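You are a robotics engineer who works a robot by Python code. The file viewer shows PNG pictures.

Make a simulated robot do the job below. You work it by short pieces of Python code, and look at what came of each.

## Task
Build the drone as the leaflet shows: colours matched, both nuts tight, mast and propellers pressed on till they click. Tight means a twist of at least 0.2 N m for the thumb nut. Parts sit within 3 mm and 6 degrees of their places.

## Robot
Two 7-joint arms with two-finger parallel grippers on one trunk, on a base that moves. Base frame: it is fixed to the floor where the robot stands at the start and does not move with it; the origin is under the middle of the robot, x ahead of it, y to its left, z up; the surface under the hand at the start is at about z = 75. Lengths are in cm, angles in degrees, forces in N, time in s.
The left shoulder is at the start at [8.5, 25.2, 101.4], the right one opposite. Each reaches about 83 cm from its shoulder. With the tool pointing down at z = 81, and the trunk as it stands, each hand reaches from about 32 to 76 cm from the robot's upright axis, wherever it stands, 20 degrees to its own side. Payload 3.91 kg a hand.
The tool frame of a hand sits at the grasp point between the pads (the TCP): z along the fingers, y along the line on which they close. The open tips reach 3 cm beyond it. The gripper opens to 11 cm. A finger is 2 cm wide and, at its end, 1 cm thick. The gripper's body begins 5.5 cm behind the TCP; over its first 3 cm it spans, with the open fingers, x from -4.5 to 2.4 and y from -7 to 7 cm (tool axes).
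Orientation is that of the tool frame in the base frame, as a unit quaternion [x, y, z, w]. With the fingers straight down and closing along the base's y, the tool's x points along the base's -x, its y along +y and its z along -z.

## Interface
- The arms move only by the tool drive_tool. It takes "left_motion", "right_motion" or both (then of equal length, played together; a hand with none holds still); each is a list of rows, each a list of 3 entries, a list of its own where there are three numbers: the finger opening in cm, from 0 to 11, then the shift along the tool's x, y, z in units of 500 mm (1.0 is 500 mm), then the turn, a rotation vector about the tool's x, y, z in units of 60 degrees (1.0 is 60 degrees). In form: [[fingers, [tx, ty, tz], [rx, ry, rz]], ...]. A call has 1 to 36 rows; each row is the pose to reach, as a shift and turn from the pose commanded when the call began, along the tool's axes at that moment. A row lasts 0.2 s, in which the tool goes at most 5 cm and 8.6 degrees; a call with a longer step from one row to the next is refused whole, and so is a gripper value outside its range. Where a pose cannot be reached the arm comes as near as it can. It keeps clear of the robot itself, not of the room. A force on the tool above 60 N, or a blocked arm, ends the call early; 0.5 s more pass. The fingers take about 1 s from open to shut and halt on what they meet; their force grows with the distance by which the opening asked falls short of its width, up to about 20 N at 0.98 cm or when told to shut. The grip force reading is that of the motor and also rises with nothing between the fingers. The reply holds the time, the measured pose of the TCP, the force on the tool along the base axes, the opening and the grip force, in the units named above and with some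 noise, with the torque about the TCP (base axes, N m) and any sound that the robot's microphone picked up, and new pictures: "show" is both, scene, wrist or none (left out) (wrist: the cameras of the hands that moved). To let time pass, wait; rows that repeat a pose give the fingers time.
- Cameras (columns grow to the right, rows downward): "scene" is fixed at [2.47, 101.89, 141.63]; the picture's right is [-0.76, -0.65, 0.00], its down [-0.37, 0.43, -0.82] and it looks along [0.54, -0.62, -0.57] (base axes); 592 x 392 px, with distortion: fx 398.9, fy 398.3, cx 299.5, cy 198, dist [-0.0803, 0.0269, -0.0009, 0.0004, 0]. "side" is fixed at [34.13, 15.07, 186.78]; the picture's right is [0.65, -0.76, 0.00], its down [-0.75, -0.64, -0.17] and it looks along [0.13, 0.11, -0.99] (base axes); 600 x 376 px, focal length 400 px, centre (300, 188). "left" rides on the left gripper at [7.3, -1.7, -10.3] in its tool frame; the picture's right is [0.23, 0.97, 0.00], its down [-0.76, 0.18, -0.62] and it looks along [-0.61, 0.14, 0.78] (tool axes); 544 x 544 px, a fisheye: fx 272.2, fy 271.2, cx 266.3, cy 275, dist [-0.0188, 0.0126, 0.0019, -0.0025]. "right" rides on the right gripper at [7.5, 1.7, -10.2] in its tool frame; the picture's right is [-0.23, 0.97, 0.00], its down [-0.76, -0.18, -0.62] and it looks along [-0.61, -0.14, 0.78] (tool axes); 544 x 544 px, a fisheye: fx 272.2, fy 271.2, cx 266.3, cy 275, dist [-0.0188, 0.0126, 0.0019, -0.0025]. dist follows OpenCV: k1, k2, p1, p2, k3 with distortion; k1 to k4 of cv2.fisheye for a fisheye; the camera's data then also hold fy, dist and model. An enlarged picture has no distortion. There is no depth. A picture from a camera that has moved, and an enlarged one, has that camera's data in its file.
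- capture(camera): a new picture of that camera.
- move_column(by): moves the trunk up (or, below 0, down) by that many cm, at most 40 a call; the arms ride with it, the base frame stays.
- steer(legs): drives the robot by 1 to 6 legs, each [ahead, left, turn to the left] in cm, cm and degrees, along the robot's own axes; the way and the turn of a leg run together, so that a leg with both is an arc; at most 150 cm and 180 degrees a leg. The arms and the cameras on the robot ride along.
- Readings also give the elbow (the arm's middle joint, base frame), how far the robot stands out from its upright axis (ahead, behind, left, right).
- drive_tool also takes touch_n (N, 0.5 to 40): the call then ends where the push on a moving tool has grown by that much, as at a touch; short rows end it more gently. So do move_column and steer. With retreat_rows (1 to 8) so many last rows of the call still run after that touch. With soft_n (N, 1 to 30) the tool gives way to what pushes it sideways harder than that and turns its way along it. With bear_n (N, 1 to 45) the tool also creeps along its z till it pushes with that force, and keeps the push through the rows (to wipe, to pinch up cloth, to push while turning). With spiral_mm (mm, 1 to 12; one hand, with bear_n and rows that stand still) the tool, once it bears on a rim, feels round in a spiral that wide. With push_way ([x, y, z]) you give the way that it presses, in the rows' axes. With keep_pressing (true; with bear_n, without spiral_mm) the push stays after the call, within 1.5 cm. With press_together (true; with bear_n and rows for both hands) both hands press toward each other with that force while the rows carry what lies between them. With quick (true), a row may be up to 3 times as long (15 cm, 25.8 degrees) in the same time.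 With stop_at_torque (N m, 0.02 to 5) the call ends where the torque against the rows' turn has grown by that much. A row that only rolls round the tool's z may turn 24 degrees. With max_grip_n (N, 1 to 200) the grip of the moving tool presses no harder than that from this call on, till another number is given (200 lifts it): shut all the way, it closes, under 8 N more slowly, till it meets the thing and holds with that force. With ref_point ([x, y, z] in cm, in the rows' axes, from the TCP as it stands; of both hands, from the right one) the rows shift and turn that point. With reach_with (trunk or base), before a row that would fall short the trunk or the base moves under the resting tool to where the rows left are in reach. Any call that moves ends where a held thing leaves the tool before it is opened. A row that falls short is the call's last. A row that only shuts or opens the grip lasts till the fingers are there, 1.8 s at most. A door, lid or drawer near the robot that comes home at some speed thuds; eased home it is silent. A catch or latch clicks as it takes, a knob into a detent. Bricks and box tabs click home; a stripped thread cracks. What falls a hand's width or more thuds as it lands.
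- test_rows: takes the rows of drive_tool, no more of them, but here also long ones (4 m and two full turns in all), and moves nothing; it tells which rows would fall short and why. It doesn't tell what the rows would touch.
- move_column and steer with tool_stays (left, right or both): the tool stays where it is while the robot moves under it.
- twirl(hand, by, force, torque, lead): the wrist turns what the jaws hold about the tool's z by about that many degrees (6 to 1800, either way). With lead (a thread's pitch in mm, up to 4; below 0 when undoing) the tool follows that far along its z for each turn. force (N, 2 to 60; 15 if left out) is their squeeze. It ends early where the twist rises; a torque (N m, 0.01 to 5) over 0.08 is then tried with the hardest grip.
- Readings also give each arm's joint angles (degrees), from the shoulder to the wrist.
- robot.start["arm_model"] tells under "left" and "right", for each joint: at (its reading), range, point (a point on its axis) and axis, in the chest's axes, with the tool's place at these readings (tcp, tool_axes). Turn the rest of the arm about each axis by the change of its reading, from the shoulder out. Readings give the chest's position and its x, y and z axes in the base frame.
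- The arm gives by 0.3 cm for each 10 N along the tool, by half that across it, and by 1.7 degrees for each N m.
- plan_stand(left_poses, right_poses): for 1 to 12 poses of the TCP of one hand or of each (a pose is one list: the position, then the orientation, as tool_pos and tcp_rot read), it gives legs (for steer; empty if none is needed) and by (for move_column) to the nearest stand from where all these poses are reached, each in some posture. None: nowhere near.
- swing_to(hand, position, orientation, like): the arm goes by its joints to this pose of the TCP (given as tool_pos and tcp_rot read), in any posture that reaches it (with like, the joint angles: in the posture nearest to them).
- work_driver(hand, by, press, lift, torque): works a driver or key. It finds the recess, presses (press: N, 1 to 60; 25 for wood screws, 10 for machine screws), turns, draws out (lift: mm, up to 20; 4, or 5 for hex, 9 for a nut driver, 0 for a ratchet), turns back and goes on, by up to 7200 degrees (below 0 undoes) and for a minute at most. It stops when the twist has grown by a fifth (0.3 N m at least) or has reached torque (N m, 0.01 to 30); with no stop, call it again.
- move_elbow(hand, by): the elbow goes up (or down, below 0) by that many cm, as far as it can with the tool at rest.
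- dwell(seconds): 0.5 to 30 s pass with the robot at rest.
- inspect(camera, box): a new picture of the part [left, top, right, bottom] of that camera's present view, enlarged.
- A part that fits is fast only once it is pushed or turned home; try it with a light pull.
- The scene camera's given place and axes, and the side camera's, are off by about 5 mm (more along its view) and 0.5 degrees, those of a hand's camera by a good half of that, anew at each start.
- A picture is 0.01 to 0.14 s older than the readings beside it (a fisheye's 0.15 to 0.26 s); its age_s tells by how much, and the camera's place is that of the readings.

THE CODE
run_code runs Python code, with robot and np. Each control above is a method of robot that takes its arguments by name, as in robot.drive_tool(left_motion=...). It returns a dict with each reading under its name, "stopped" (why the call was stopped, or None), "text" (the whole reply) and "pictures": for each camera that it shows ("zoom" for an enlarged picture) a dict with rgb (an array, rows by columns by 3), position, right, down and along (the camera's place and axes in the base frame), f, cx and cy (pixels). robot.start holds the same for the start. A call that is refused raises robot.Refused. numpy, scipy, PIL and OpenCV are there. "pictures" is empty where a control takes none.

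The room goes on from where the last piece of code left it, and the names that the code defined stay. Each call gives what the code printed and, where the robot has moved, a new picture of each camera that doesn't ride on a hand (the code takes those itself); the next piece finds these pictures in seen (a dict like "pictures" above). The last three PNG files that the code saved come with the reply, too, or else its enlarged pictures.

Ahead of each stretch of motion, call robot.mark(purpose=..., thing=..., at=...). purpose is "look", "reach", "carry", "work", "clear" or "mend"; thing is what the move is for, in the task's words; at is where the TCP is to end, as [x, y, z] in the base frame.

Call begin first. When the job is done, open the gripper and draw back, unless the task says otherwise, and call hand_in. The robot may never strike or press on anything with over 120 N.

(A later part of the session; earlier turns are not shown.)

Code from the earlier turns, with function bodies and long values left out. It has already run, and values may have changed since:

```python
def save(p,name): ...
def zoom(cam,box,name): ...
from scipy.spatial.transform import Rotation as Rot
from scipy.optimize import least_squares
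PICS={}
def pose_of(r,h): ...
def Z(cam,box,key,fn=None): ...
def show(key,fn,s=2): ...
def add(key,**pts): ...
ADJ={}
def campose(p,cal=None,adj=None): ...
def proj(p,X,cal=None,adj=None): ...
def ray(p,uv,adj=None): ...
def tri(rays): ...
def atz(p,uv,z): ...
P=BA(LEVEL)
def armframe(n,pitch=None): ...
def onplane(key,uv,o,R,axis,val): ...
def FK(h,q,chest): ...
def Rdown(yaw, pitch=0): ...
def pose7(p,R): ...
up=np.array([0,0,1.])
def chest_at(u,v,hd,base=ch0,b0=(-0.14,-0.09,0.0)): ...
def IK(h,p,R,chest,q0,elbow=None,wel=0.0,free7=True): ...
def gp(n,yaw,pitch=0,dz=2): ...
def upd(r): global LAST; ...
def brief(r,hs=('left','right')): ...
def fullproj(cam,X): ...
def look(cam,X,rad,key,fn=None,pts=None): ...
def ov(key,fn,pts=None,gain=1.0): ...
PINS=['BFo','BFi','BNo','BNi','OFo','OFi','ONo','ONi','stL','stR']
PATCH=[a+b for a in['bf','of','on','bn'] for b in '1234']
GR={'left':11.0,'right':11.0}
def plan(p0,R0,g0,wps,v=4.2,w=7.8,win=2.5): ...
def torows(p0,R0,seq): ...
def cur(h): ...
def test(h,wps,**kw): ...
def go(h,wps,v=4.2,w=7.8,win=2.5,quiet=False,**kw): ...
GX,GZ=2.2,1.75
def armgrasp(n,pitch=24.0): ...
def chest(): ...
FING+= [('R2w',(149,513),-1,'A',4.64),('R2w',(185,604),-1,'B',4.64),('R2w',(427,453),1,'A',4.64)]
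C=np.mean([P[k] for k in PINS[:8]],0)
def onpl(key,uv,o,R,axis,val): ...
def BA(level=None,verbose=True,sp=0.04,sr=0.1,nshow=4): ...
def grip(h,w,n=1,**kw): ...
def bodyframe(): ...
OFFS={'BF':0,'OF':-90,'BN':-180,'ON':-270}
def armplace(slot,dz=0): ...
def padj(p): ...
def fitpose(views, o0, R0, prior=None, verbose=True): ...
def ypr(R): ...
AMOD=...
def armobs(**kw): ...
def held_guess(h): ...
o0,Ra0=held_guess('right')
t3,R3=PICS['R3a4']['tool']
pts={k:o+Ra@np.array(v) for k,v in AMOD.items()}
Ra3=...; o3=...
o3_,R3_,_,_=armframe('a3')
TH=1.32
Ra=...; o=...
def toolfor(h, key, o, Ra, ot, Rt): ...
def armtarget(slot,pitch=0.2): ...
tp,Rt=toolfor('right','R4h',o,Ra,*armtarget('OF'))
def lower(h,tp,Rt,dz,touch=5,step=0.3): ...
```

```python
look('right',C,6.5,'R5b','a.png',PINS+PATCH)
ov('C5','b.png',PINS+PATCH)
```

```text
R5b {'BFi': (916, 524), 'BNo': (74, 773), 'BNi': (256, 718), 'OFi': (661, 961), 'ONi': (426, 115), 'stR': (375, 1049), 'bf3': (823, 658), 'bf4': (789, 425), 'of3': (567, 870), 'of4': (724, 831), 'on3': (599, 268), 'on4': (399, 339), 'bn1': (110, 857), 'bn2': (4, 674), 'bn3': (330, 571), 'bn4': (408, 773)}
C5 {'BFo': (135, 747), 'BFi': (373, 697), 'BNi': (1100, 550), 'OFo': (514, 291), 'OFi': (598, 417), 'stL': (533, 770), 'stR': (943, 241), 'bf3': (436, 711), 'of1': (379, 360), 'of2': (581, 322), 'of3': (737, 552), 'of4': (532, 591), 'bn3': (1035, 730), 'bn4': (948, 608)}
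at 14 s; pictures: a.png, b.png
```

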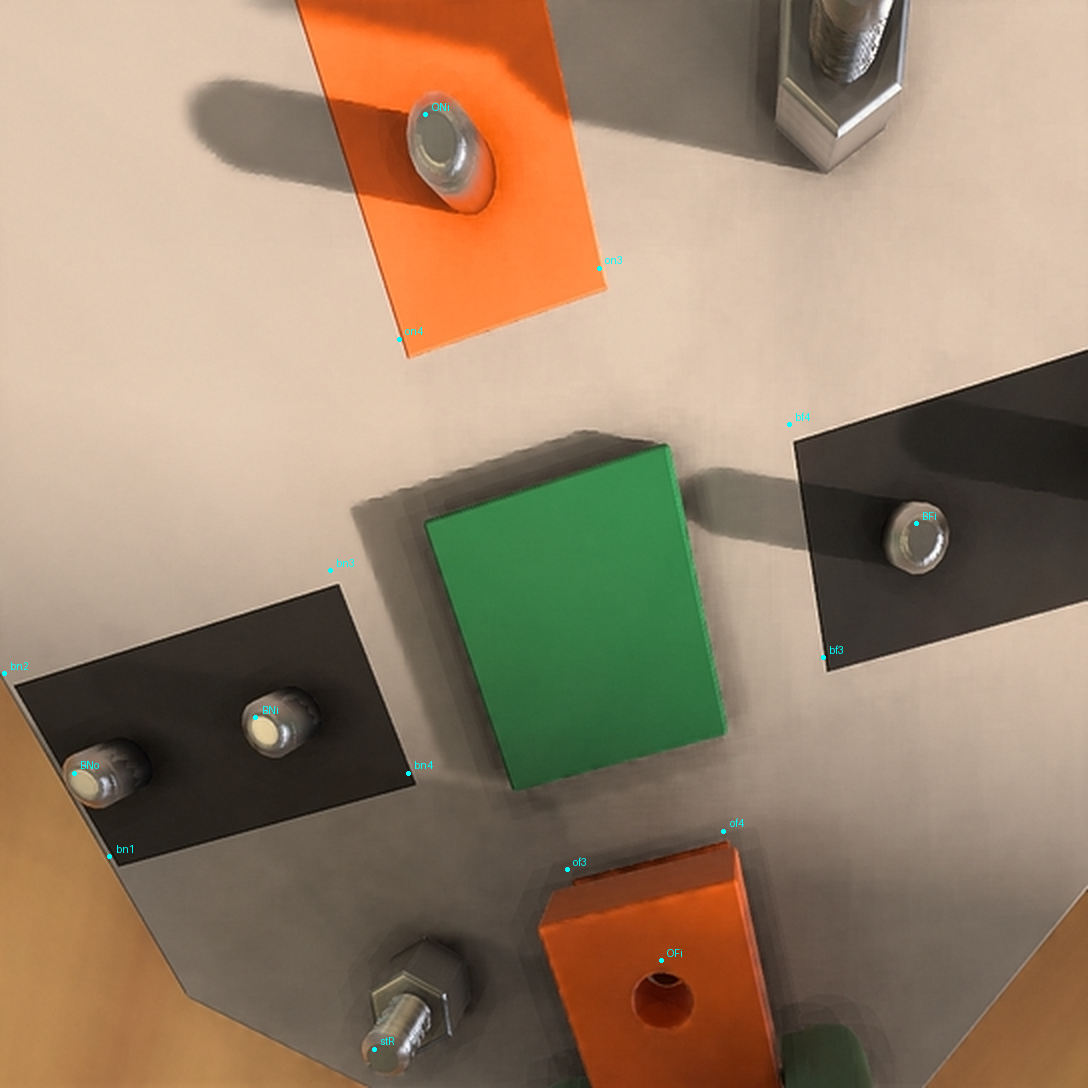

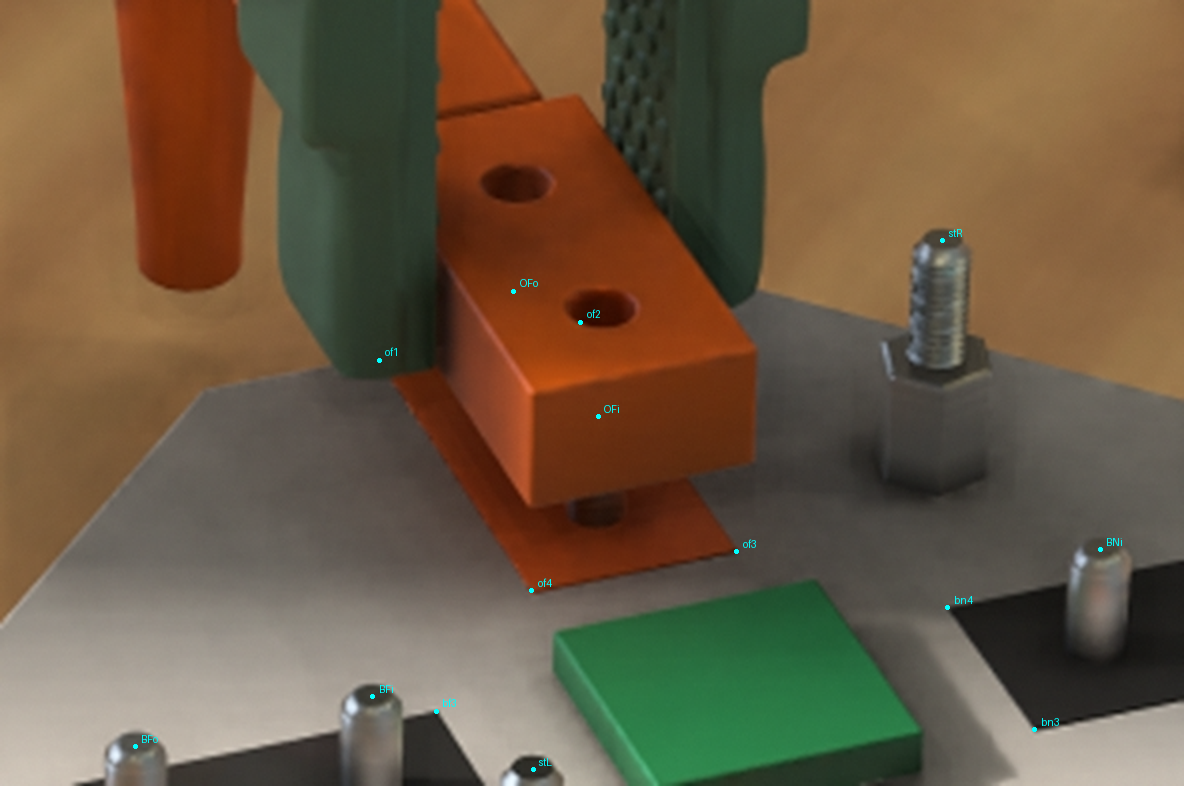

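```python
add('R5b',BFi=(919,541),BNo=(85,785),BNi=(263,730),ONi=(435,137),stR=(383,1060),bf3=(827,671),bf4=(794,442),of3=(573,881),of4=(729,841),on3=(606,289),on4=(408,358),bn1=(119,866),bn2=(15,686),bn3=(339,584),bn4=(416,785),o4=(188,997)); PICS['R5b']['sig']=2
add('R5h',stR=(20,489),of3=(358,171),of4=(634,101),o2=(958,571)); PICS['R5h']['sig']=3
BA(sp=0.09)
o0,Ra0=held_guess('right')
o,Ra=fitpose([('R5h',armobs(h1=(518,385),h2=(599,681),tl=(297,259),tr=(648,169),fl=(498,849),bl=(326,189),br=(648,111))),
      ('C5',armobs(h1=(602,308),h2=(518,183),tl=(757,349),tr=(536,394),bl=(753,461),br=(534,508),fl=(581,96)))],o0,Ra0)
ot,Rt_=armtarget('OF'); print(o,ypr(Ra),'target',ot,ypr(Rt_))
print('bottom of holes minus pins',o+Ra@[0,0,-TH]-P['OFi'],o+Ra@[2.4,0,-TH]-P['OFo'])
```

```text
side [ 0.446 -0.226  0.274] [-0.026  0.329 -0.128] sd [0.176 0.18  0.179]
scene [0.491 0.28  0.429] [-0.133 -0.13  -0.287] sd [0.163 0.138 0.2  ]
left [ 0.032 -0.053 -0.092] [ 0.08  -0.176  0.071] sd [0.041 0.104 0.117]
right [0.204 0.492 0.549] [-0.131 -0.21  -0.19 ] sd [0.038 0.104 0.107]
{'A': array([0.92 , 2.954]), 'B': array([-0.951,  2.939])} C [52.193 35.575 83.304] deck 82.14633681870946
('right', 2.4) [ 0.058  0.227 -0.086] [-0.075  0.035  0.025]
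('right', 5.8) [ 0.01  -0.043  0.072] [-0.004 -0.021  0.045]
('right', 11.7) [0.025 0.005 0.015] [ 0.004  0.009 -0.058]
('right', 13.8) [-0.094  0.03   0.004] [-0.     0.004  0.006]
res [-1.3  0.9  0.1  1.6 -2.3 -4.1 -0.   0.2 -1.  -0.2 -5.6  2.5  0.2 -0.7 -0.6  0.9 -2.   1.3 -0.1  1.  -4.5 -0.3  0.9  0.6 -5.8 -2.  -2.6  0.4] sd [0.007 0.008 0.013] [0.343 0.334 0.163]
[55.4   33.816 84.672] [-29.902  -0.054  -0.175] target [55.495 33.694 83.466] [-29.667  -0.2     0.   ]
bottom of holes minus pins [-0.088  0.108  0.062] [-0.079  0.102  0.054]
at 14 s; pictures: none, as the robot has not moved
```

```python
def rel(h,steps,g=None,**kw):
    # steps: list of (shift in base axes, turn in base axes as degrees) from the pose commanded now
    p0,R0=cur(h); g=GR[h] if g is None else g
    seq=[(p0+np.array(s[0],float),Rot.from_rotvec(np.radians(s[1])).as_matrix()@R0,(s[2] if len(s)>2 else g)) for s in steps]
    r=upd(robot.drive_tool(**{h+'_motion':torows(p0,R0,seq)},**kw)); GR[h]=seq[-1][2]; brief(r,[h]); print('   moved',cur(h)[0]-p0); return r
d=np.array([0.085,-0.105,0]); w=[0,0,0.2]
r=rel('right',[(d+up*0.08,w),(d+up*0.05,w)]+[(d-up*z,w) for z in np.arange(0.25,1.55,0.25)],touch_n=6)
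t_,R_=cur('right'); look('right',[t_+R_@[3.4,0,1.75],t_+R_@[-1.5,0,1.75]],2.5,'R6h','a.png',PINS+PATCH)
look('scene',[P['OFi'],P['OFo']],4,'C6','b.png',PINS+PATCH);
```

```text
right pos [57.54 32.78 85.29] yaw -30.02 z [-0.005 -0.005 -1.   ] w 2.37 gf 19.5 F [-0.4, 0.2, 5.7] T [0.1, 0.04, 0.0] 
   q [125.4, 10.1, -85.2, 72.0, -90.9, 95.1, -72.7] elbow [47.95, 3.74, 101.94]
t 15.6 stopped None ["right joints allow a turn about the tool's z of: [240.0, -90.0]"]
   moved [ 0.1   0.01 -1.22]
R6h {'OFo': (596, 663), 'OFi': (514, 367), 'of1': (752, 657), 'of2': (498, 706), 'of3': (334, 191), 'of4': (635, 117), 'bn4': (28, 7)}
C6 {'BFo': (135, 747), 'BFi': (373, 697), 'BNi': (1101, 549), 'OFo': (514, 292), 'OFi': (598, 417), 'stL': (533, 770), 'stR': (943, 240), 'bf3': (436, 711), 'of1': (379, 360), 'of2': (581, 323), 'of3': (737, 552), 'of4': (532, 591), 'bn3': (1035, 730), 'bn4': (948, 608)}
at 16 s; pictures: scene, side, a.png, b.png
```

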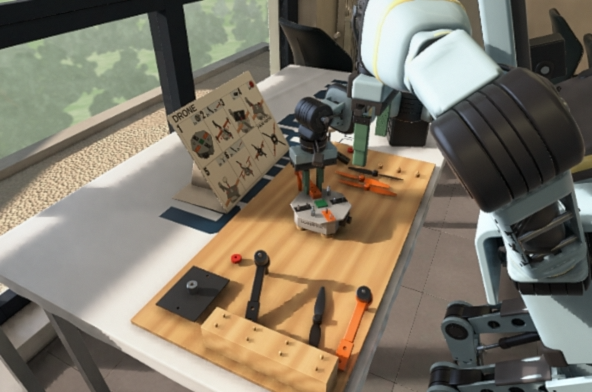

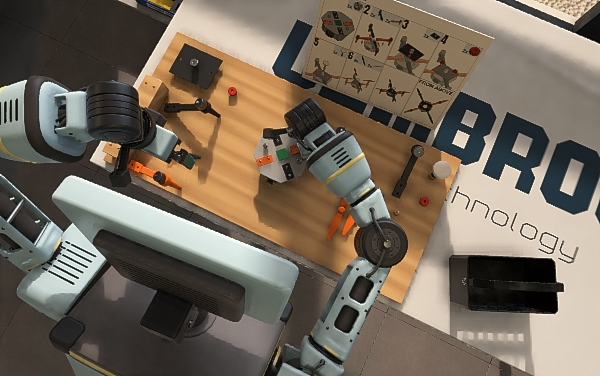

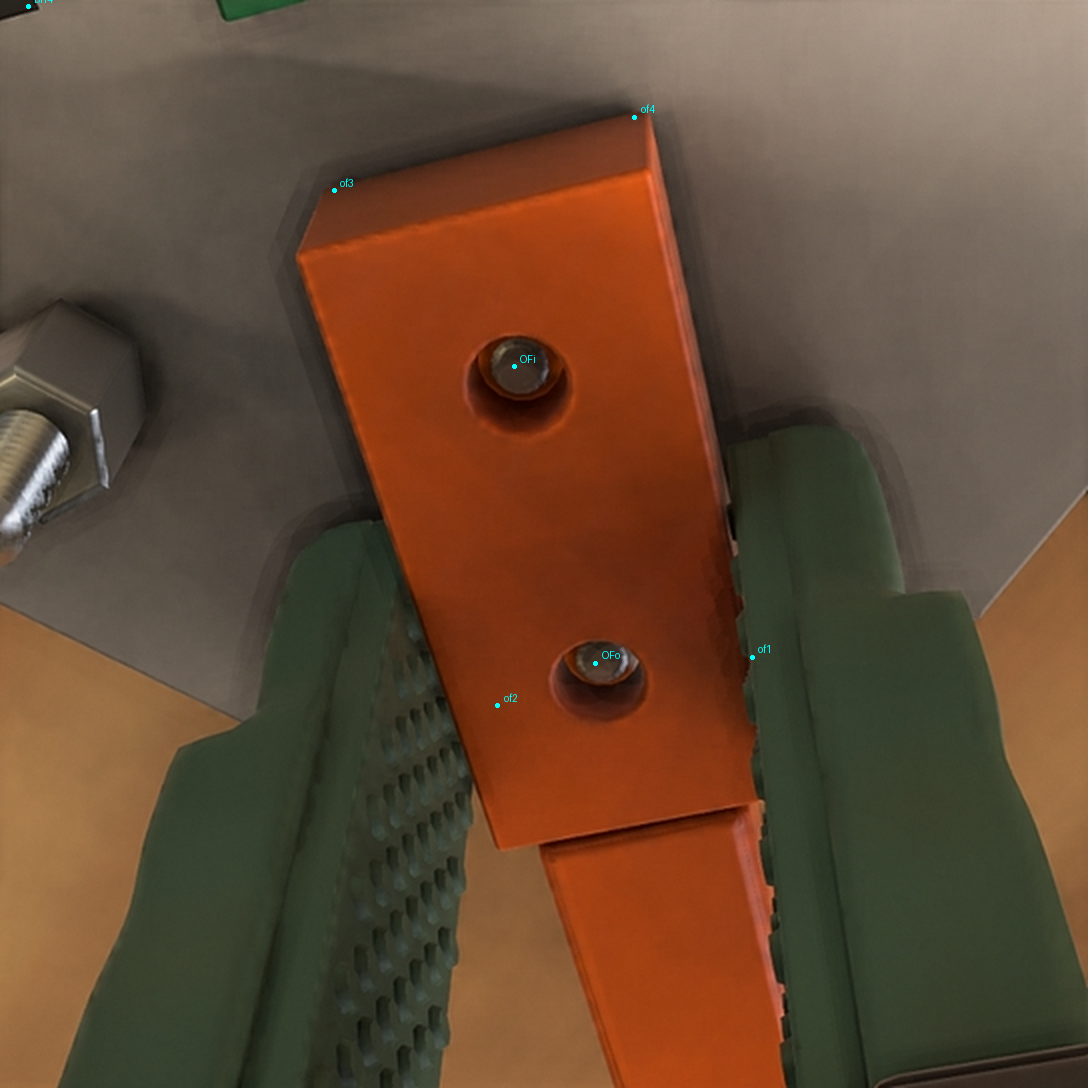

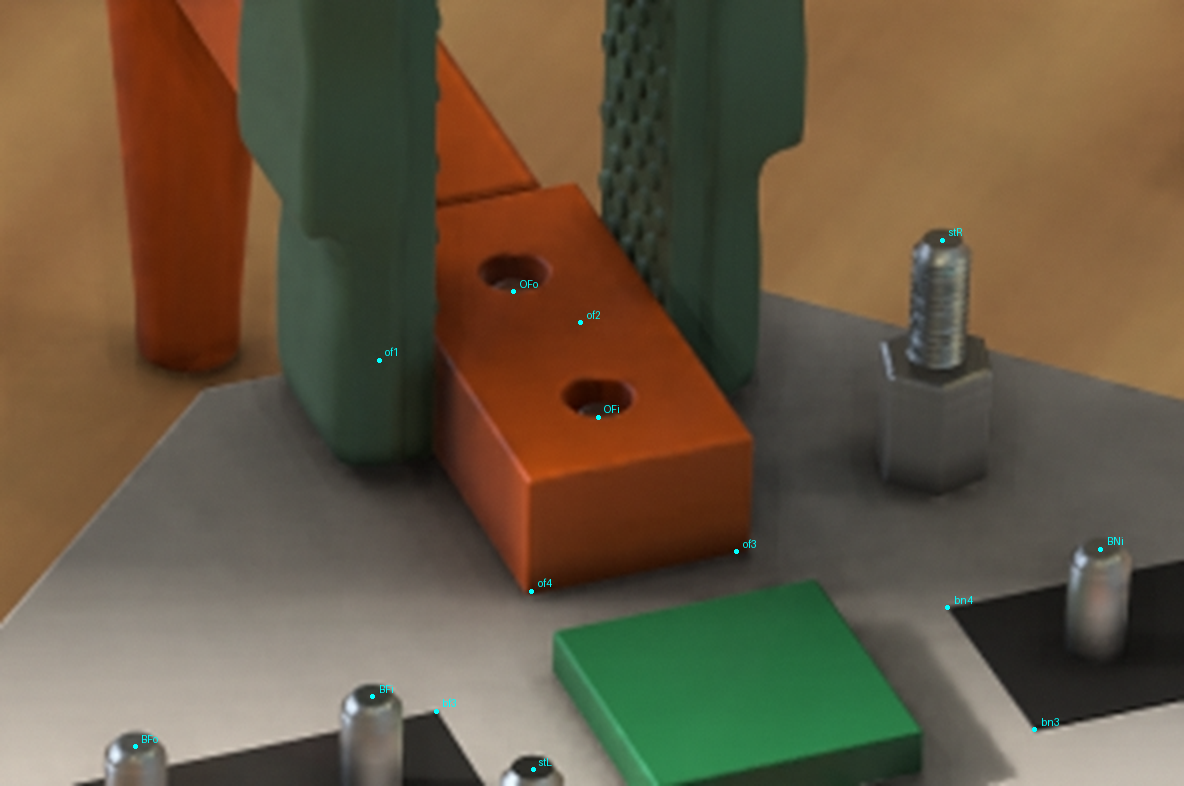

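```python
GZ=1.85
g,Rg=armgrasp('a3'); p0,R0=cur('right')
wps=[(p0+up*7,R0,3.8,3),(g+up*11,Rdown(12,20),4.6),(g+up*3.5,Rg,4.6,2.5)]
t=test('right',wps)
if 'every row' in t['text']:
    robot.mark(purpose='clear',thing='orange arm (right)',at=[float(x) for x in p0+up*7])
    r=grip('right',3.6)
    robot.mark(purpose='reach',thing='black arm (right)',at=[float(x) for x in g])
    r=go('right',wps)
    look('right',[P['a3h1'],P['a3h2']],3,'R7','a.png',['a3h1','a3h2','peg1','nut2'])
    look('right',[P['a3h1'],P['nut2'],P['peg1'],P['p4'],P['p3']],2,'R7w','b.png',['a3h1','a3h2','peg1','peg2','nut2','p4','p3','p2'])
```

```text
15 rows: every row is in reach
right pos [57.54 32.8  85.28] yaw -29.91 z [-0.007 -0.011 -1.   ] w 3.59 gf 0.1 F [-0.3, -0.1, -0.8] T [-0.03, 0.0, 0.0] 
   q [125.4, 10.0, -85.2, 71.9, -90.8, 95.2, -72.7] elbow [48.17, 3.56, 101.69]
t 16.6 stopped None ["right joints allow a turn about the tool's z of: [240.0, -90.0]"]
right pos [66.65  5.5  83.54] yaw 17.18 z [ 0.383  0.127 -0.915] w 4.52 gf 0.1 F [0.3, -0.6, -0.3] T [-0.03, 0.0, 0.02] 
   q [120.7, 56.9, -85.1, 102.7, -108.5, 74.5, -134.4] elbow [41.84, -22.43, 99.92]
t 20.1 stopped None ["right joints allow a turn about the tool's z of: [310.0, -40.0]"]
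   off aim [-0.017 -0.131 -0.426] [ 0.373  0.346 -0.037]
R7 {'a3h1': (526, 361), 'a3h2': (608, 690)}
R7w {'a3h1': (529, 424), 'a3h2': (539, 466), 'peg1': (448, 330), 'nut2': (412, 464), 'p3': (783, 59)}
at 20 s; pictures: scene, side, a.png, b.png
```

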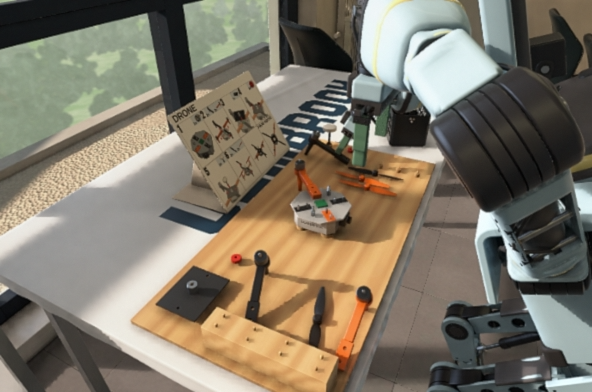

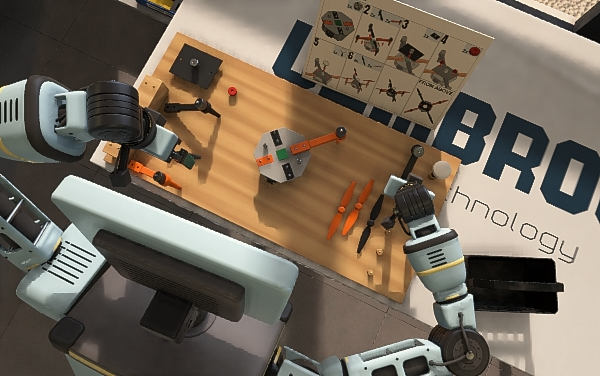

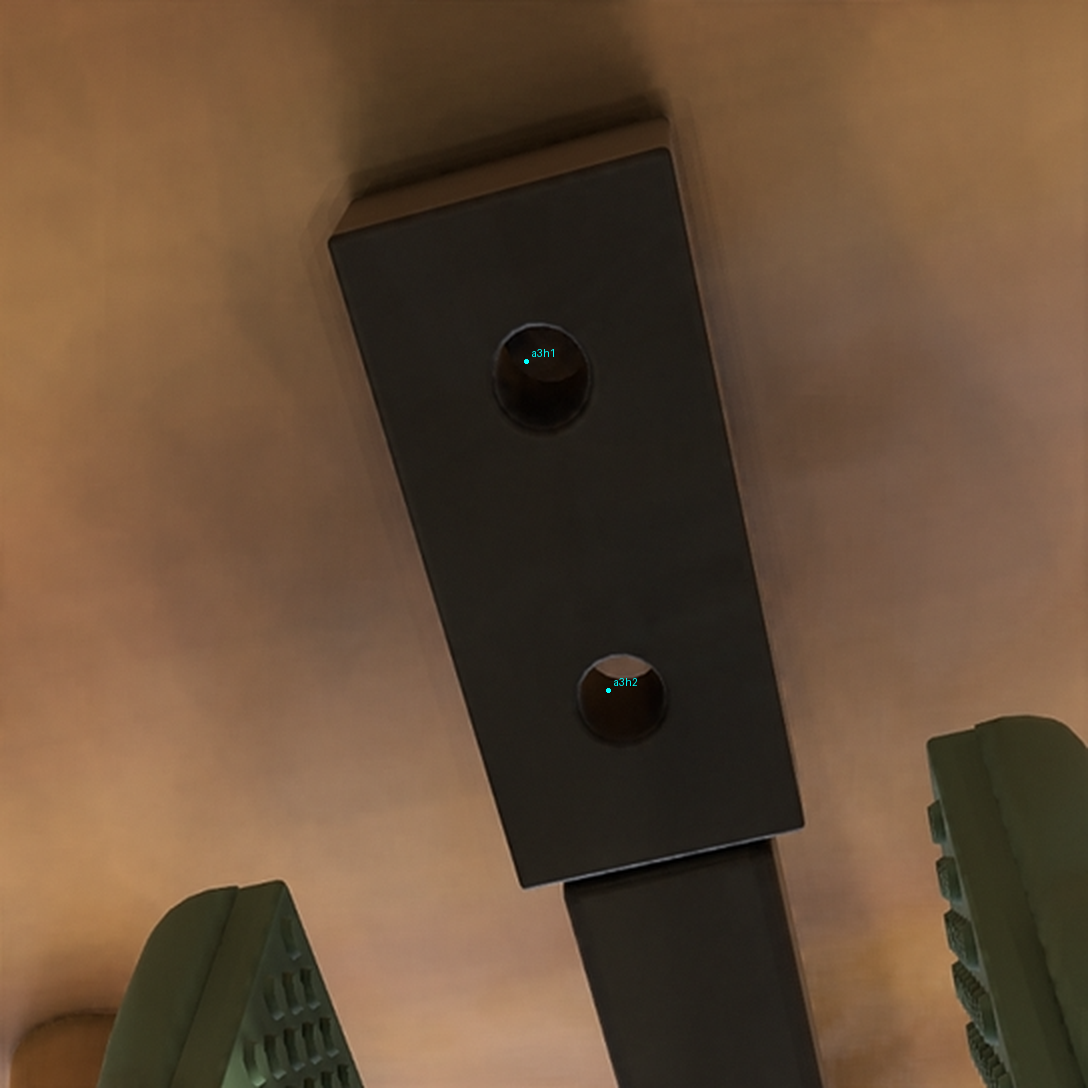

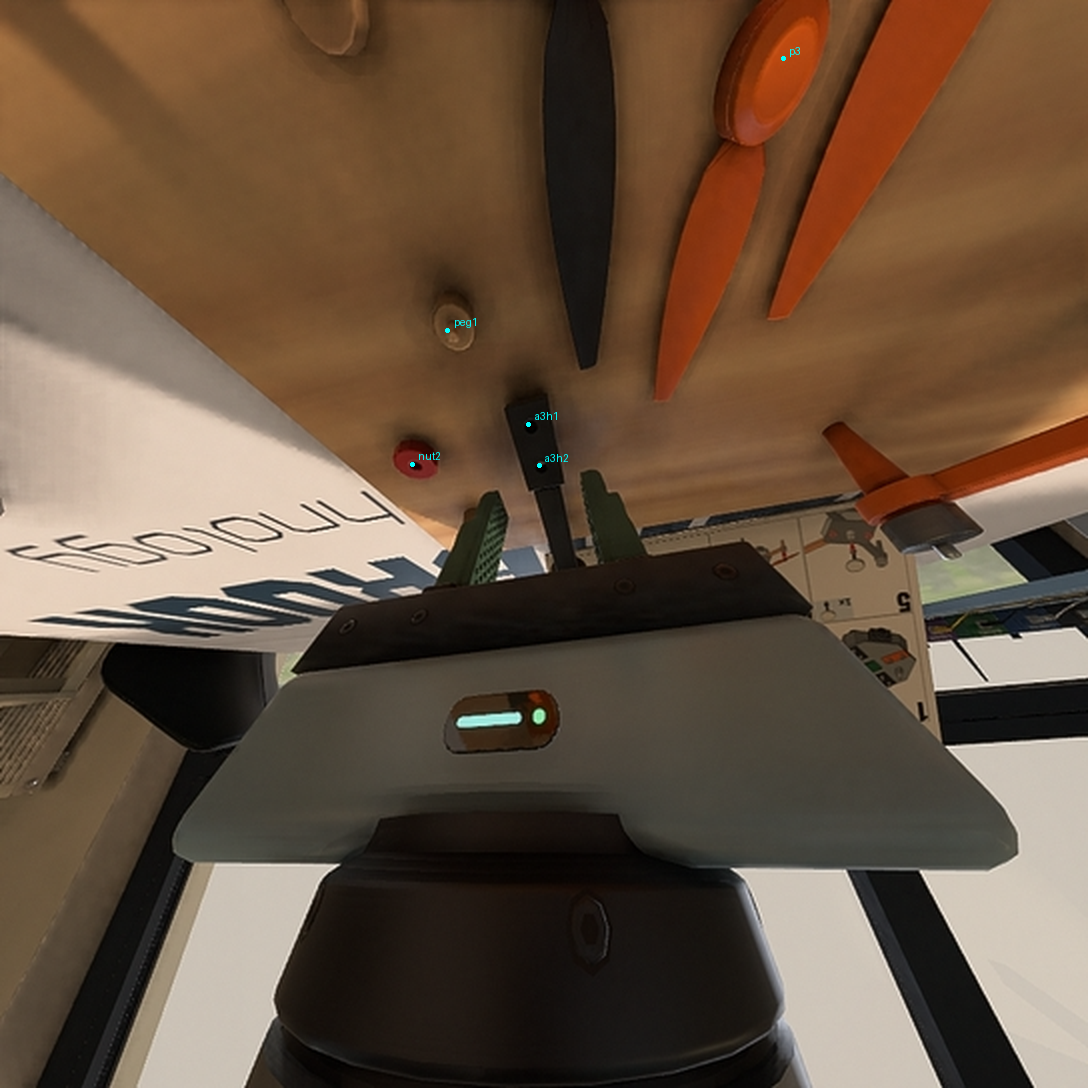

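```python
add('R7',a3h1=(542,378),a3h2=(622,700)); PICS['R7']['sig']=3
FING+=[('R7',(284,881),-1,'A',4.55),('R7',(928,740),1,'A',4.55)]
BA(sp=0.09,verbose=False)
def grasp_from(h,key,n,obs,pitch=24.0):
    o0,Ra0,hd,_=armframe(n,pitch)
    o,Ra=fitpose([(key,obs)],o0,Ra0,prior=[.1,.1,.05,.004,.004,.004])
    a=padj(PICS[key]); a=np.zeros(6) if a is None else a
    return o+Ra@[GX,0,GZ]-a[:3],Ra@np.diag([-1.,1,-1])
g,Rg=grasp_from('right','R7','a3',armobs(h1=(542,378),h2=(622,700),tl=(329,243),tr=(669,148),fl=(522,888),fr=(804,826)))
print(g,armgrasp('a3')[0])
r=go('right',[(g,Rg,4.0)],v=2,win=1.5)
if not r['stopped'] and np.linalg.norm(cur('right')[0]-g)<0.3:
    r=grip('right',0)
def armplace(slot,dz=0):
    Cb,a=bodyframe(); hd=a+OFFS[slot]; d=np.array([np.cos(np.radians(hd)),np.sin(np.radians(hd)),0])
    return Cb+d*(3.8+GX)+up*(TH+GZ+dz),Rdown(hd),hd
tp,Rt,hd=armplace('BN',2.0); p0,R0=cur('right')
wps=[(p0+up*4,R0,0,2.5),(np.array([63.5,8,92]),Rdown(5,12),0),(np.array([56,17,92.5]),Rdown(-55),0),(np.array([tp[0]+.5,tp[1]-2,91.5]),Rdown(hd+8),0),(tp+up*2,Rt,0,3),(tp,Rt,0,2)]
def sweep(h,wps,ptsT,obst):
    p0,R0=cur(h); best={}
    for p,R,_ in plan(p0,R0,0,wps,v=2,w=3):
        X=p+np.array(ptsT)@R.T
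        for k,(c,rad,top) in obst.items():
            d=np.hypot(np.maximum(0,np.linalg.norm(X[:,:2]-np.array(c)[:2],axis=1)-rad),np.maximum(0,X[:,2]-top)).min(); best[k]=min(best.get(k,99),d)
    print({k:round(float(v),1) for k,v in best.items()})
LEG=[[GX-12.7,0,GZ+z] for z in (7.5,5,2,0)]+[[GX-x,0,GZ+1.3] for x in (6,9)]
sweep('right',wps,LEG,{'mast':(P['mast'],2.1,84.7),'mOF':([66.5,27.4],1.7,86.6),'beamOF':([62,30],1,83.5),'nut2':(P['nut2'],1.2,77.7),'p2':(P['p2'],8,77.9),'p4':(P['p4'],8,77.9)})
t=test('right',wps)
```

```text
res [ 0.3  1.1  0.9  2.4 -1.5 -3.5  0.3 -0.4 -0.2  0.1  0.3  0.9  2.4  0.4 -5.4 -0.9  0.9  0.8] sd [0.027 0.008 0.034] [0.217 0.227 0.156]
[66.834  5.748 80.382] [66.66   5.653 80.482]
right pos [66.84  5.78 80.48] yaw 17.72 z [ 0.391  0.118 -0.913] w 3.98 gf 0.0 F [-0.4, -0.2, -0.7] T [-0.01, -0.02, 0.02] 
   q [117.5, 56.1, -86.4, 102.2, -112.3, 71.7, -133.2] elbow [41.95, -21.85, 99.04]
t 21.3 stopped None ["right joints allow a turn about the tool's z of: [350.0, -40.0]"]
   off aim [0.006 0.032 0.098] [-0.19  -0.309  0.025]
right pos [66.84  5.79 80.47] yaw 17.72 z [ 0.391  0.118 -0.913] w 2.38 gf 20.1 F [-0.9, -0.5, 0.3] T [-0.01, -0.01, -0.04] 
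   q [117.5, 56.1, -86.4, 102.2, -112.3, 71.6, -133.1] elbow [41.95, -21.85, 99.04]
t 21.8 stopped None ["right joints allow a turn about the tool's z of: [350.0, -40.0]"]
{'mast': 5.4, 'mOF': 13.9, 'beamOF': 13.9, 'nut2': 8.5, 'p2': 2.8, 'p4': 4.6}
24 rows: every row is in reach
at 22 s; pictures: scene, side
```

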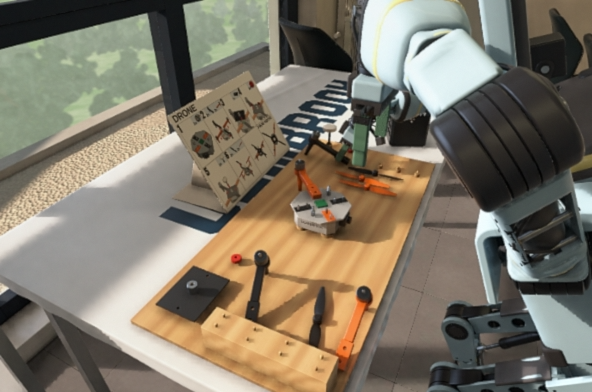

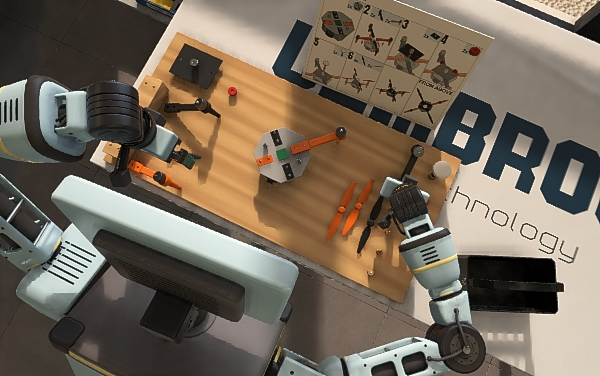

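```python
robot.mark(purpose='carry',thing='black arm (right)',at=[float(x) for x in armplace('BN')[0]])
r=go('right',wps)
t_,R_=cur('right'); o0,Ra0=held_guess('right'); pts={k:o0+Ra0@np.array(v) for k,v in AMOD.items()}
look('right',[t_+R_@[3.4,0,1.75],t_+R_@[-1.5,0,1.75]],2.3,'R8h'); ov('R8h','a.png',PINS+PATCH,gain=1.5)
look('right',C,6.5,'R8b','b.png',PINS+PATCH);
look('scene',[o0,pts['sh'],C],2,'C8','c.png',pts);
```

```text
right pos [49.11 30.31 87.28] yaw -119.33 z [-0.002  0.003 -1.   ] w 2.37 gf 20.0 F [0.0, -0.9, -0.6] T [0.03, -0.03, -0.03] 
   q [130.6, 17.2, -88.0, 95.4, -84.3, 92.9, 33.2] elbow [48.31, -0.46, 104.24]
t 26.9 stopped None ["right joints allow a turn about the tool's z of: [140.0, -200.0]"]
   off aim [-0.091 -0.068 -0.052] [0.198 0.115 0.308]
R8h {'BNo': (594, 542), 'BNi': (517, 253), 'stR': (1032, 167), 'bn1': (737, 546), 'bn2': (499, 594), 'bn3': (349, 90), 'bn4': (630, 20)}
R8b {'BFi': (410, 105), 'BNi': (629, 967), 'OFi': (893, 521), 'ONo': (35, 764), 'ONi': (220, 713), 'stR': (922, 918), 'bf3': (576, 260), 'bf4': (372, 328), 'of3': (795, 659), 'of4': (764, 421), 'on1': (66, 855), 'on3': (297, 564), 'on4': (373, 772), 'bn3': (534, 874), 'bn4': (693, 834)}
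C8 {'h1': (322, 444), 'h2': (462, 416), 'tl': (283, 498), 'tr': (222, 419), 'fl': (571, 440), 'fr': (507, 363), 'bl': (278, 569), 'br': (218, 488), 'sh': (1064, 140)}
at 27 s; pictures: scene, side, a.png, b.png, c.png
```

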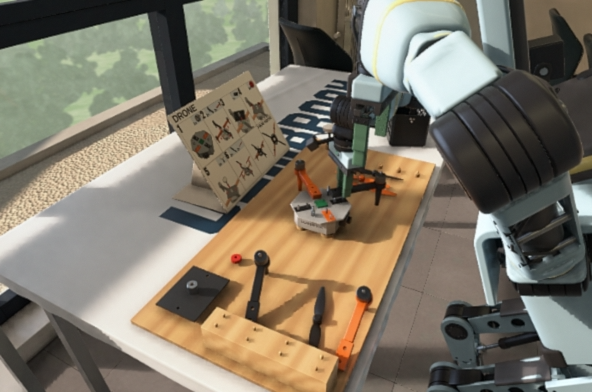

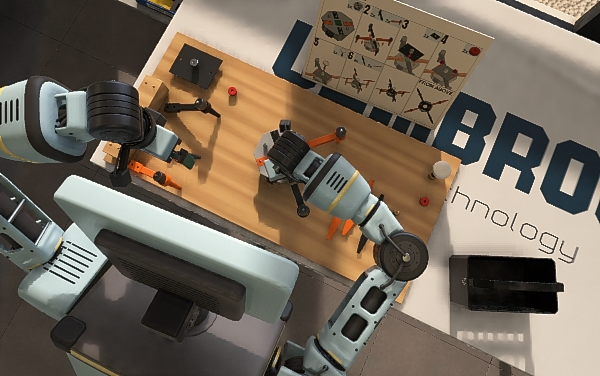

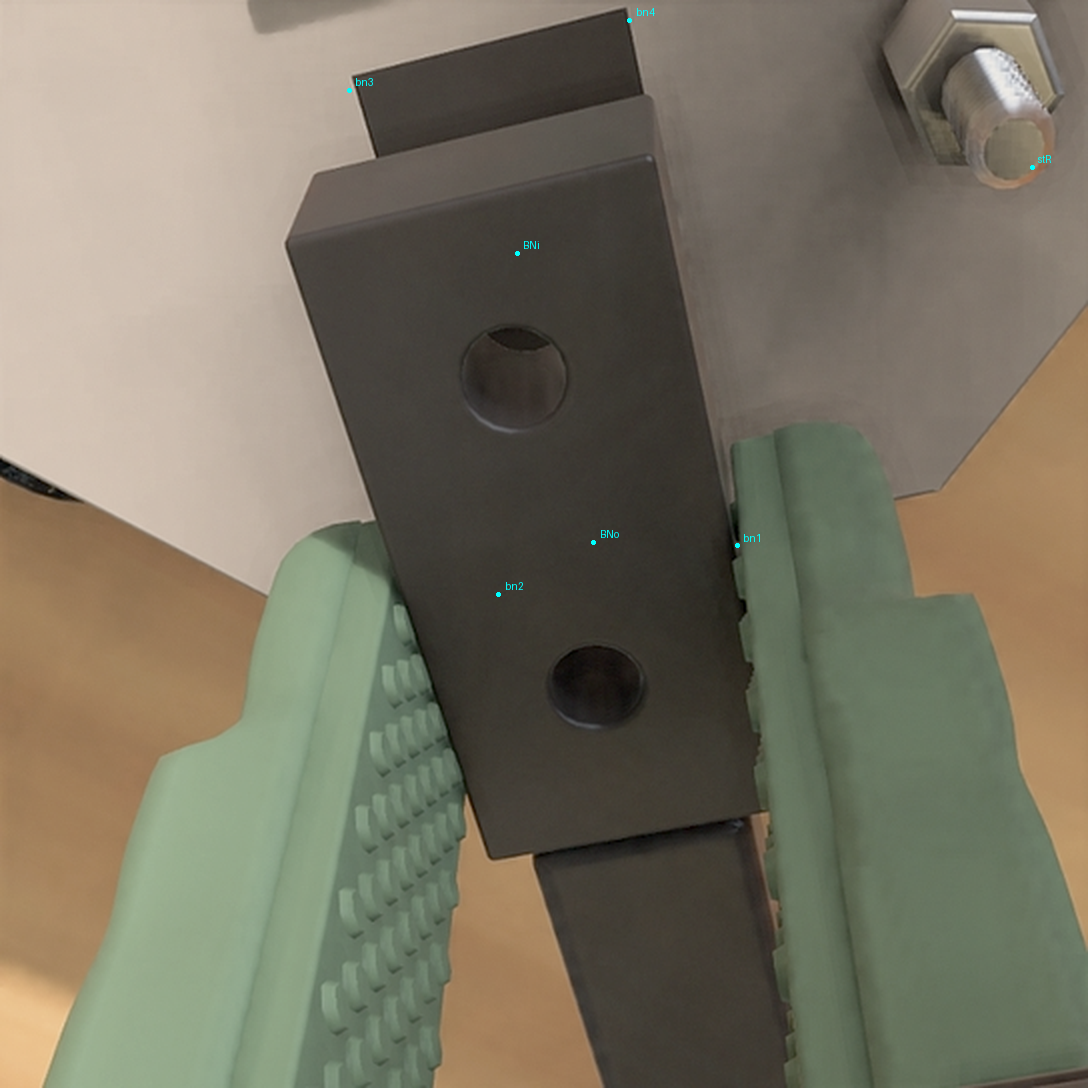

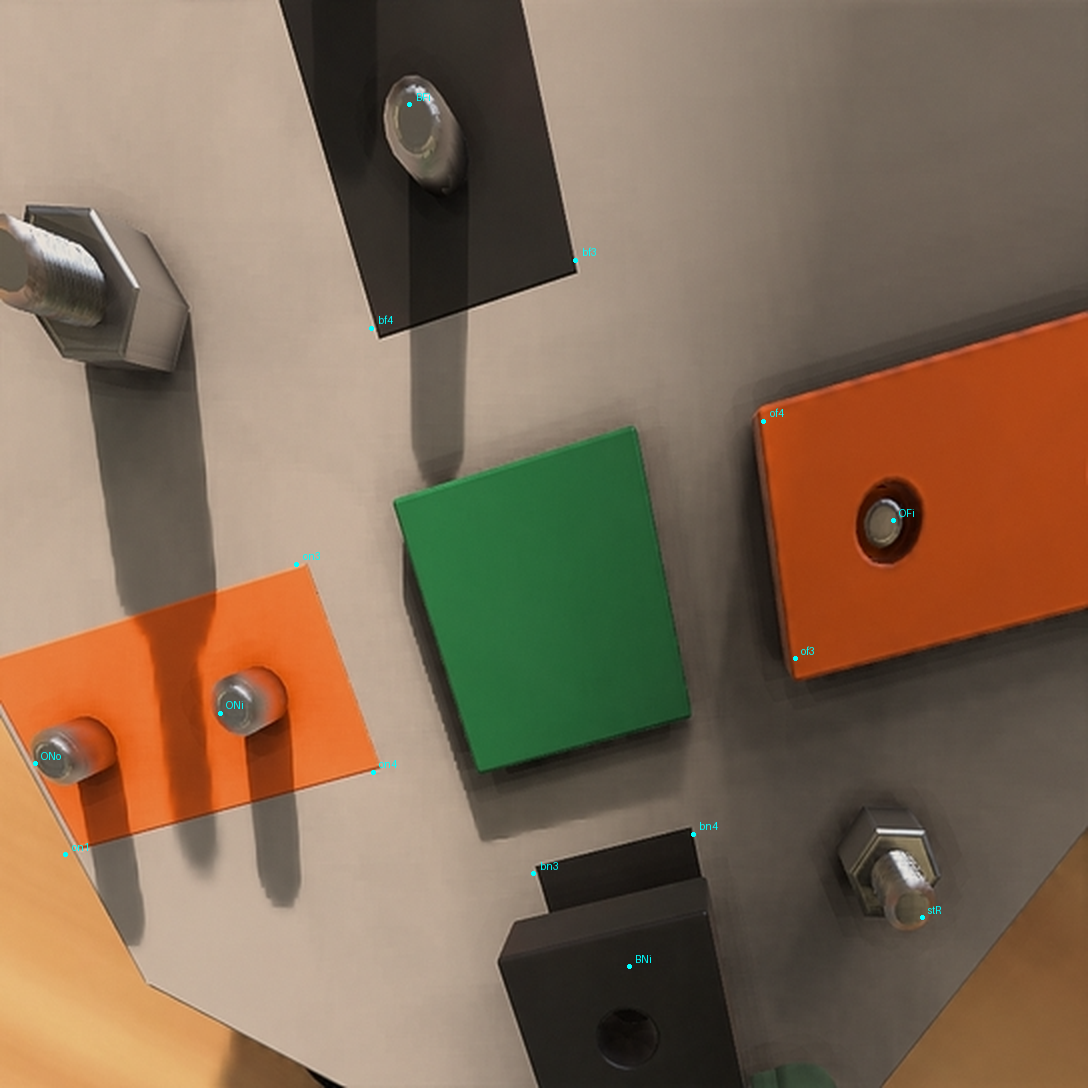

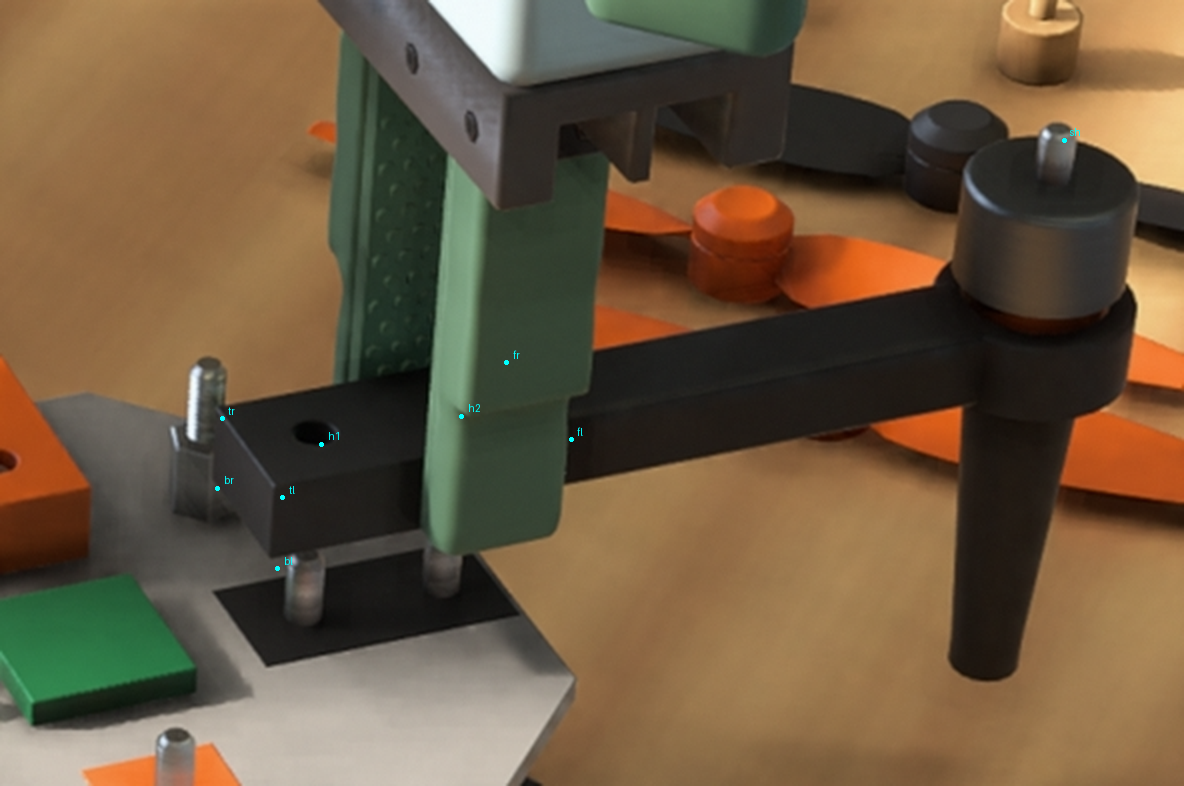

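```python
add('R8b',BFi=(411,124),OFi=(883,522),ONo=(52,756),ONi=(233,706),stR=(910,908),bf3=(578,272),bf4=(380,338),on1=(81,847),on3=(307,564),on4=(381,768),bn3=(536,866),bn4=(692,828),o6=(147,984)); PICS['R8b']['sig']=2
add('R8h',bn3=(352,76),bn4=(627,8),stR=(1014,151),o4=(940,489)); PICS['R8h']['sig']=3
BA(sp=0.09)
o,Ra=fitpose([('R8h',armobs(h1=(514,378),h2=(597,686),tl=(285,243),tr=(652,156),fl=(492,861),bl=(315,174),br=(650,94))),
      ('C8',armobs(h1=(316,432),tl=(275,485),tr=(217,408),bl=(272,557),sh=(1058,129)))],o0,Ra0)
def delta(key,o,Ra,ot,Rt):
    p=PICS[key]; a=padj(p); t_=p['tool'][0]+(0 if a is None else a[:3]); D=Rt@Ra.T
    return ot+D@(t_-o)-t_,np.degrees(Rot.from_matrix(D).as_rotvec())
d,w=delta('R8h',o,Ra,*armtarget('BN')); print(o,ypr(Ra),d,w)
def seat(h,d,w,over=0.3,free=1.45,touch=6,step=0.28):
    dxy=np.array([d[0],d[1],0]); z0=min(0,d[2]+free)
    zs=np.linspace(z0,d[2]-over,int(np.ceil((z0-d[2]+over)/step))+1)
    return rel(h,[(dxy+up*z0*0.5,w)]+[(dxy+up*z,w) for z in zs],touch_n=touch)
if np.abs(d[:2]).max()<0.5 and np.abs(w).max()<2:
    r=seat('right',d,w)
    t_,R_=cur('right'); look('right',[t_+R_@[3.4,0,1.75],t_+R_@[-1.5,0,1.75]],2.3,'R9h'); ov('R9h','a.png',PINS,gain=1.5)
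    look('scene',[P['BNi'],P['BNo']],4,'C9','b.png',PINS+PATCH);
```

```text
side [ 0.403 -0.215  0.207] [-0.029  0.33  -0.164] sd [0.171 0.174 0.168]
scene [0.55  0.331 0.321] [-0.13  -0.161 -0.307] sd [0.142 0.132 0.185]
left [ 0.038 -0.063 -0.136] [ 0.084 -0.153  0.047] sd [0.039 0.091 0.104]
right [0.191 0.459 0.485] [-0.153 -0.219 -0.225] sd [0.031 0.091 0.093]
{'A': array([0.957, 2.895]), 'B': array([-0.901,  2.91 ])} C [52.153 35.609 83.286] deck 82.1258414571691
('right', 11.7) [ 0.041  0.014 -0.025] [-0.001 -0.005 -0.051]
('right', 13.8) [-0.078  0.036 -0.037] [-0.005 -0.015  0.01 ]
('right', 20.1) [-0.05  -0.068 -0.03 ] [-0.006  0.004 -0.001]
('right', 26.9) [ 0.011 -0.017  0.427] [ 0.039  0.031 -0.013]
res [  0.3  -2.4  -0.1  -6.    3.3  -2.3  -2.5  -1.3  -0.5 -10.6  -1.    2.1  -0.5   0.6   8.3  -2.9   9.9  -2.    8.2  -4.7   8.1  -3.4  10.2  -2.9] sd [0.008 0.009 0.024] [0.335 0.503 0.184]
[50.219 32.127 85.602] [-119.509   -0.004    0.168] [ 0.058  0.185 -2.149] [-0.088  0.242 -0.14 ]
right pos [49.18 30.42 85.21] yaw -119.90 z [-0.006 -0.001 -1.   ] w 2.37 gf 20.3 F [0.8, -0.3, 1.0] T [0.05, -0.04, 0.0] 
   q [128.8, 16.9, -89.1, 95.3, -85.9, 91.6, 33.7] elbow [48.4, -0.22, 103.3]
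t 29.4 stopped stopped in row 9 (right hand): the force on the tool changed by as much as was asked; the commanded pose now lies on the row's line, as far along as the tool got ["right joints allow a turn about the tool's z of: [140.0, -200.0]", "stopped in row 9 (right hand): the force on the tool changed by as much as was asked; the commanded pose now lies on the row's line, as far along as the tool got"]
   moved [ 0.07  0.11 -2.07]
R9h {'BNo': (603, 688), 'BNi': (517, 389)}
C9 {'BNo': (675, 314), 'BNi': (436, 364), 'ONi': (212, 675), 'stR': (267, 33), 'of3': (46, 366), 'on3': (45, 737), 'on4': (271, 690), 'bn1': (705, 338), 'bn2': (804, 466), 'bn3': (365, 557), 'bn4': (272, 426)}
at 29 s; pictures: scene, side, a.png, b.png
```

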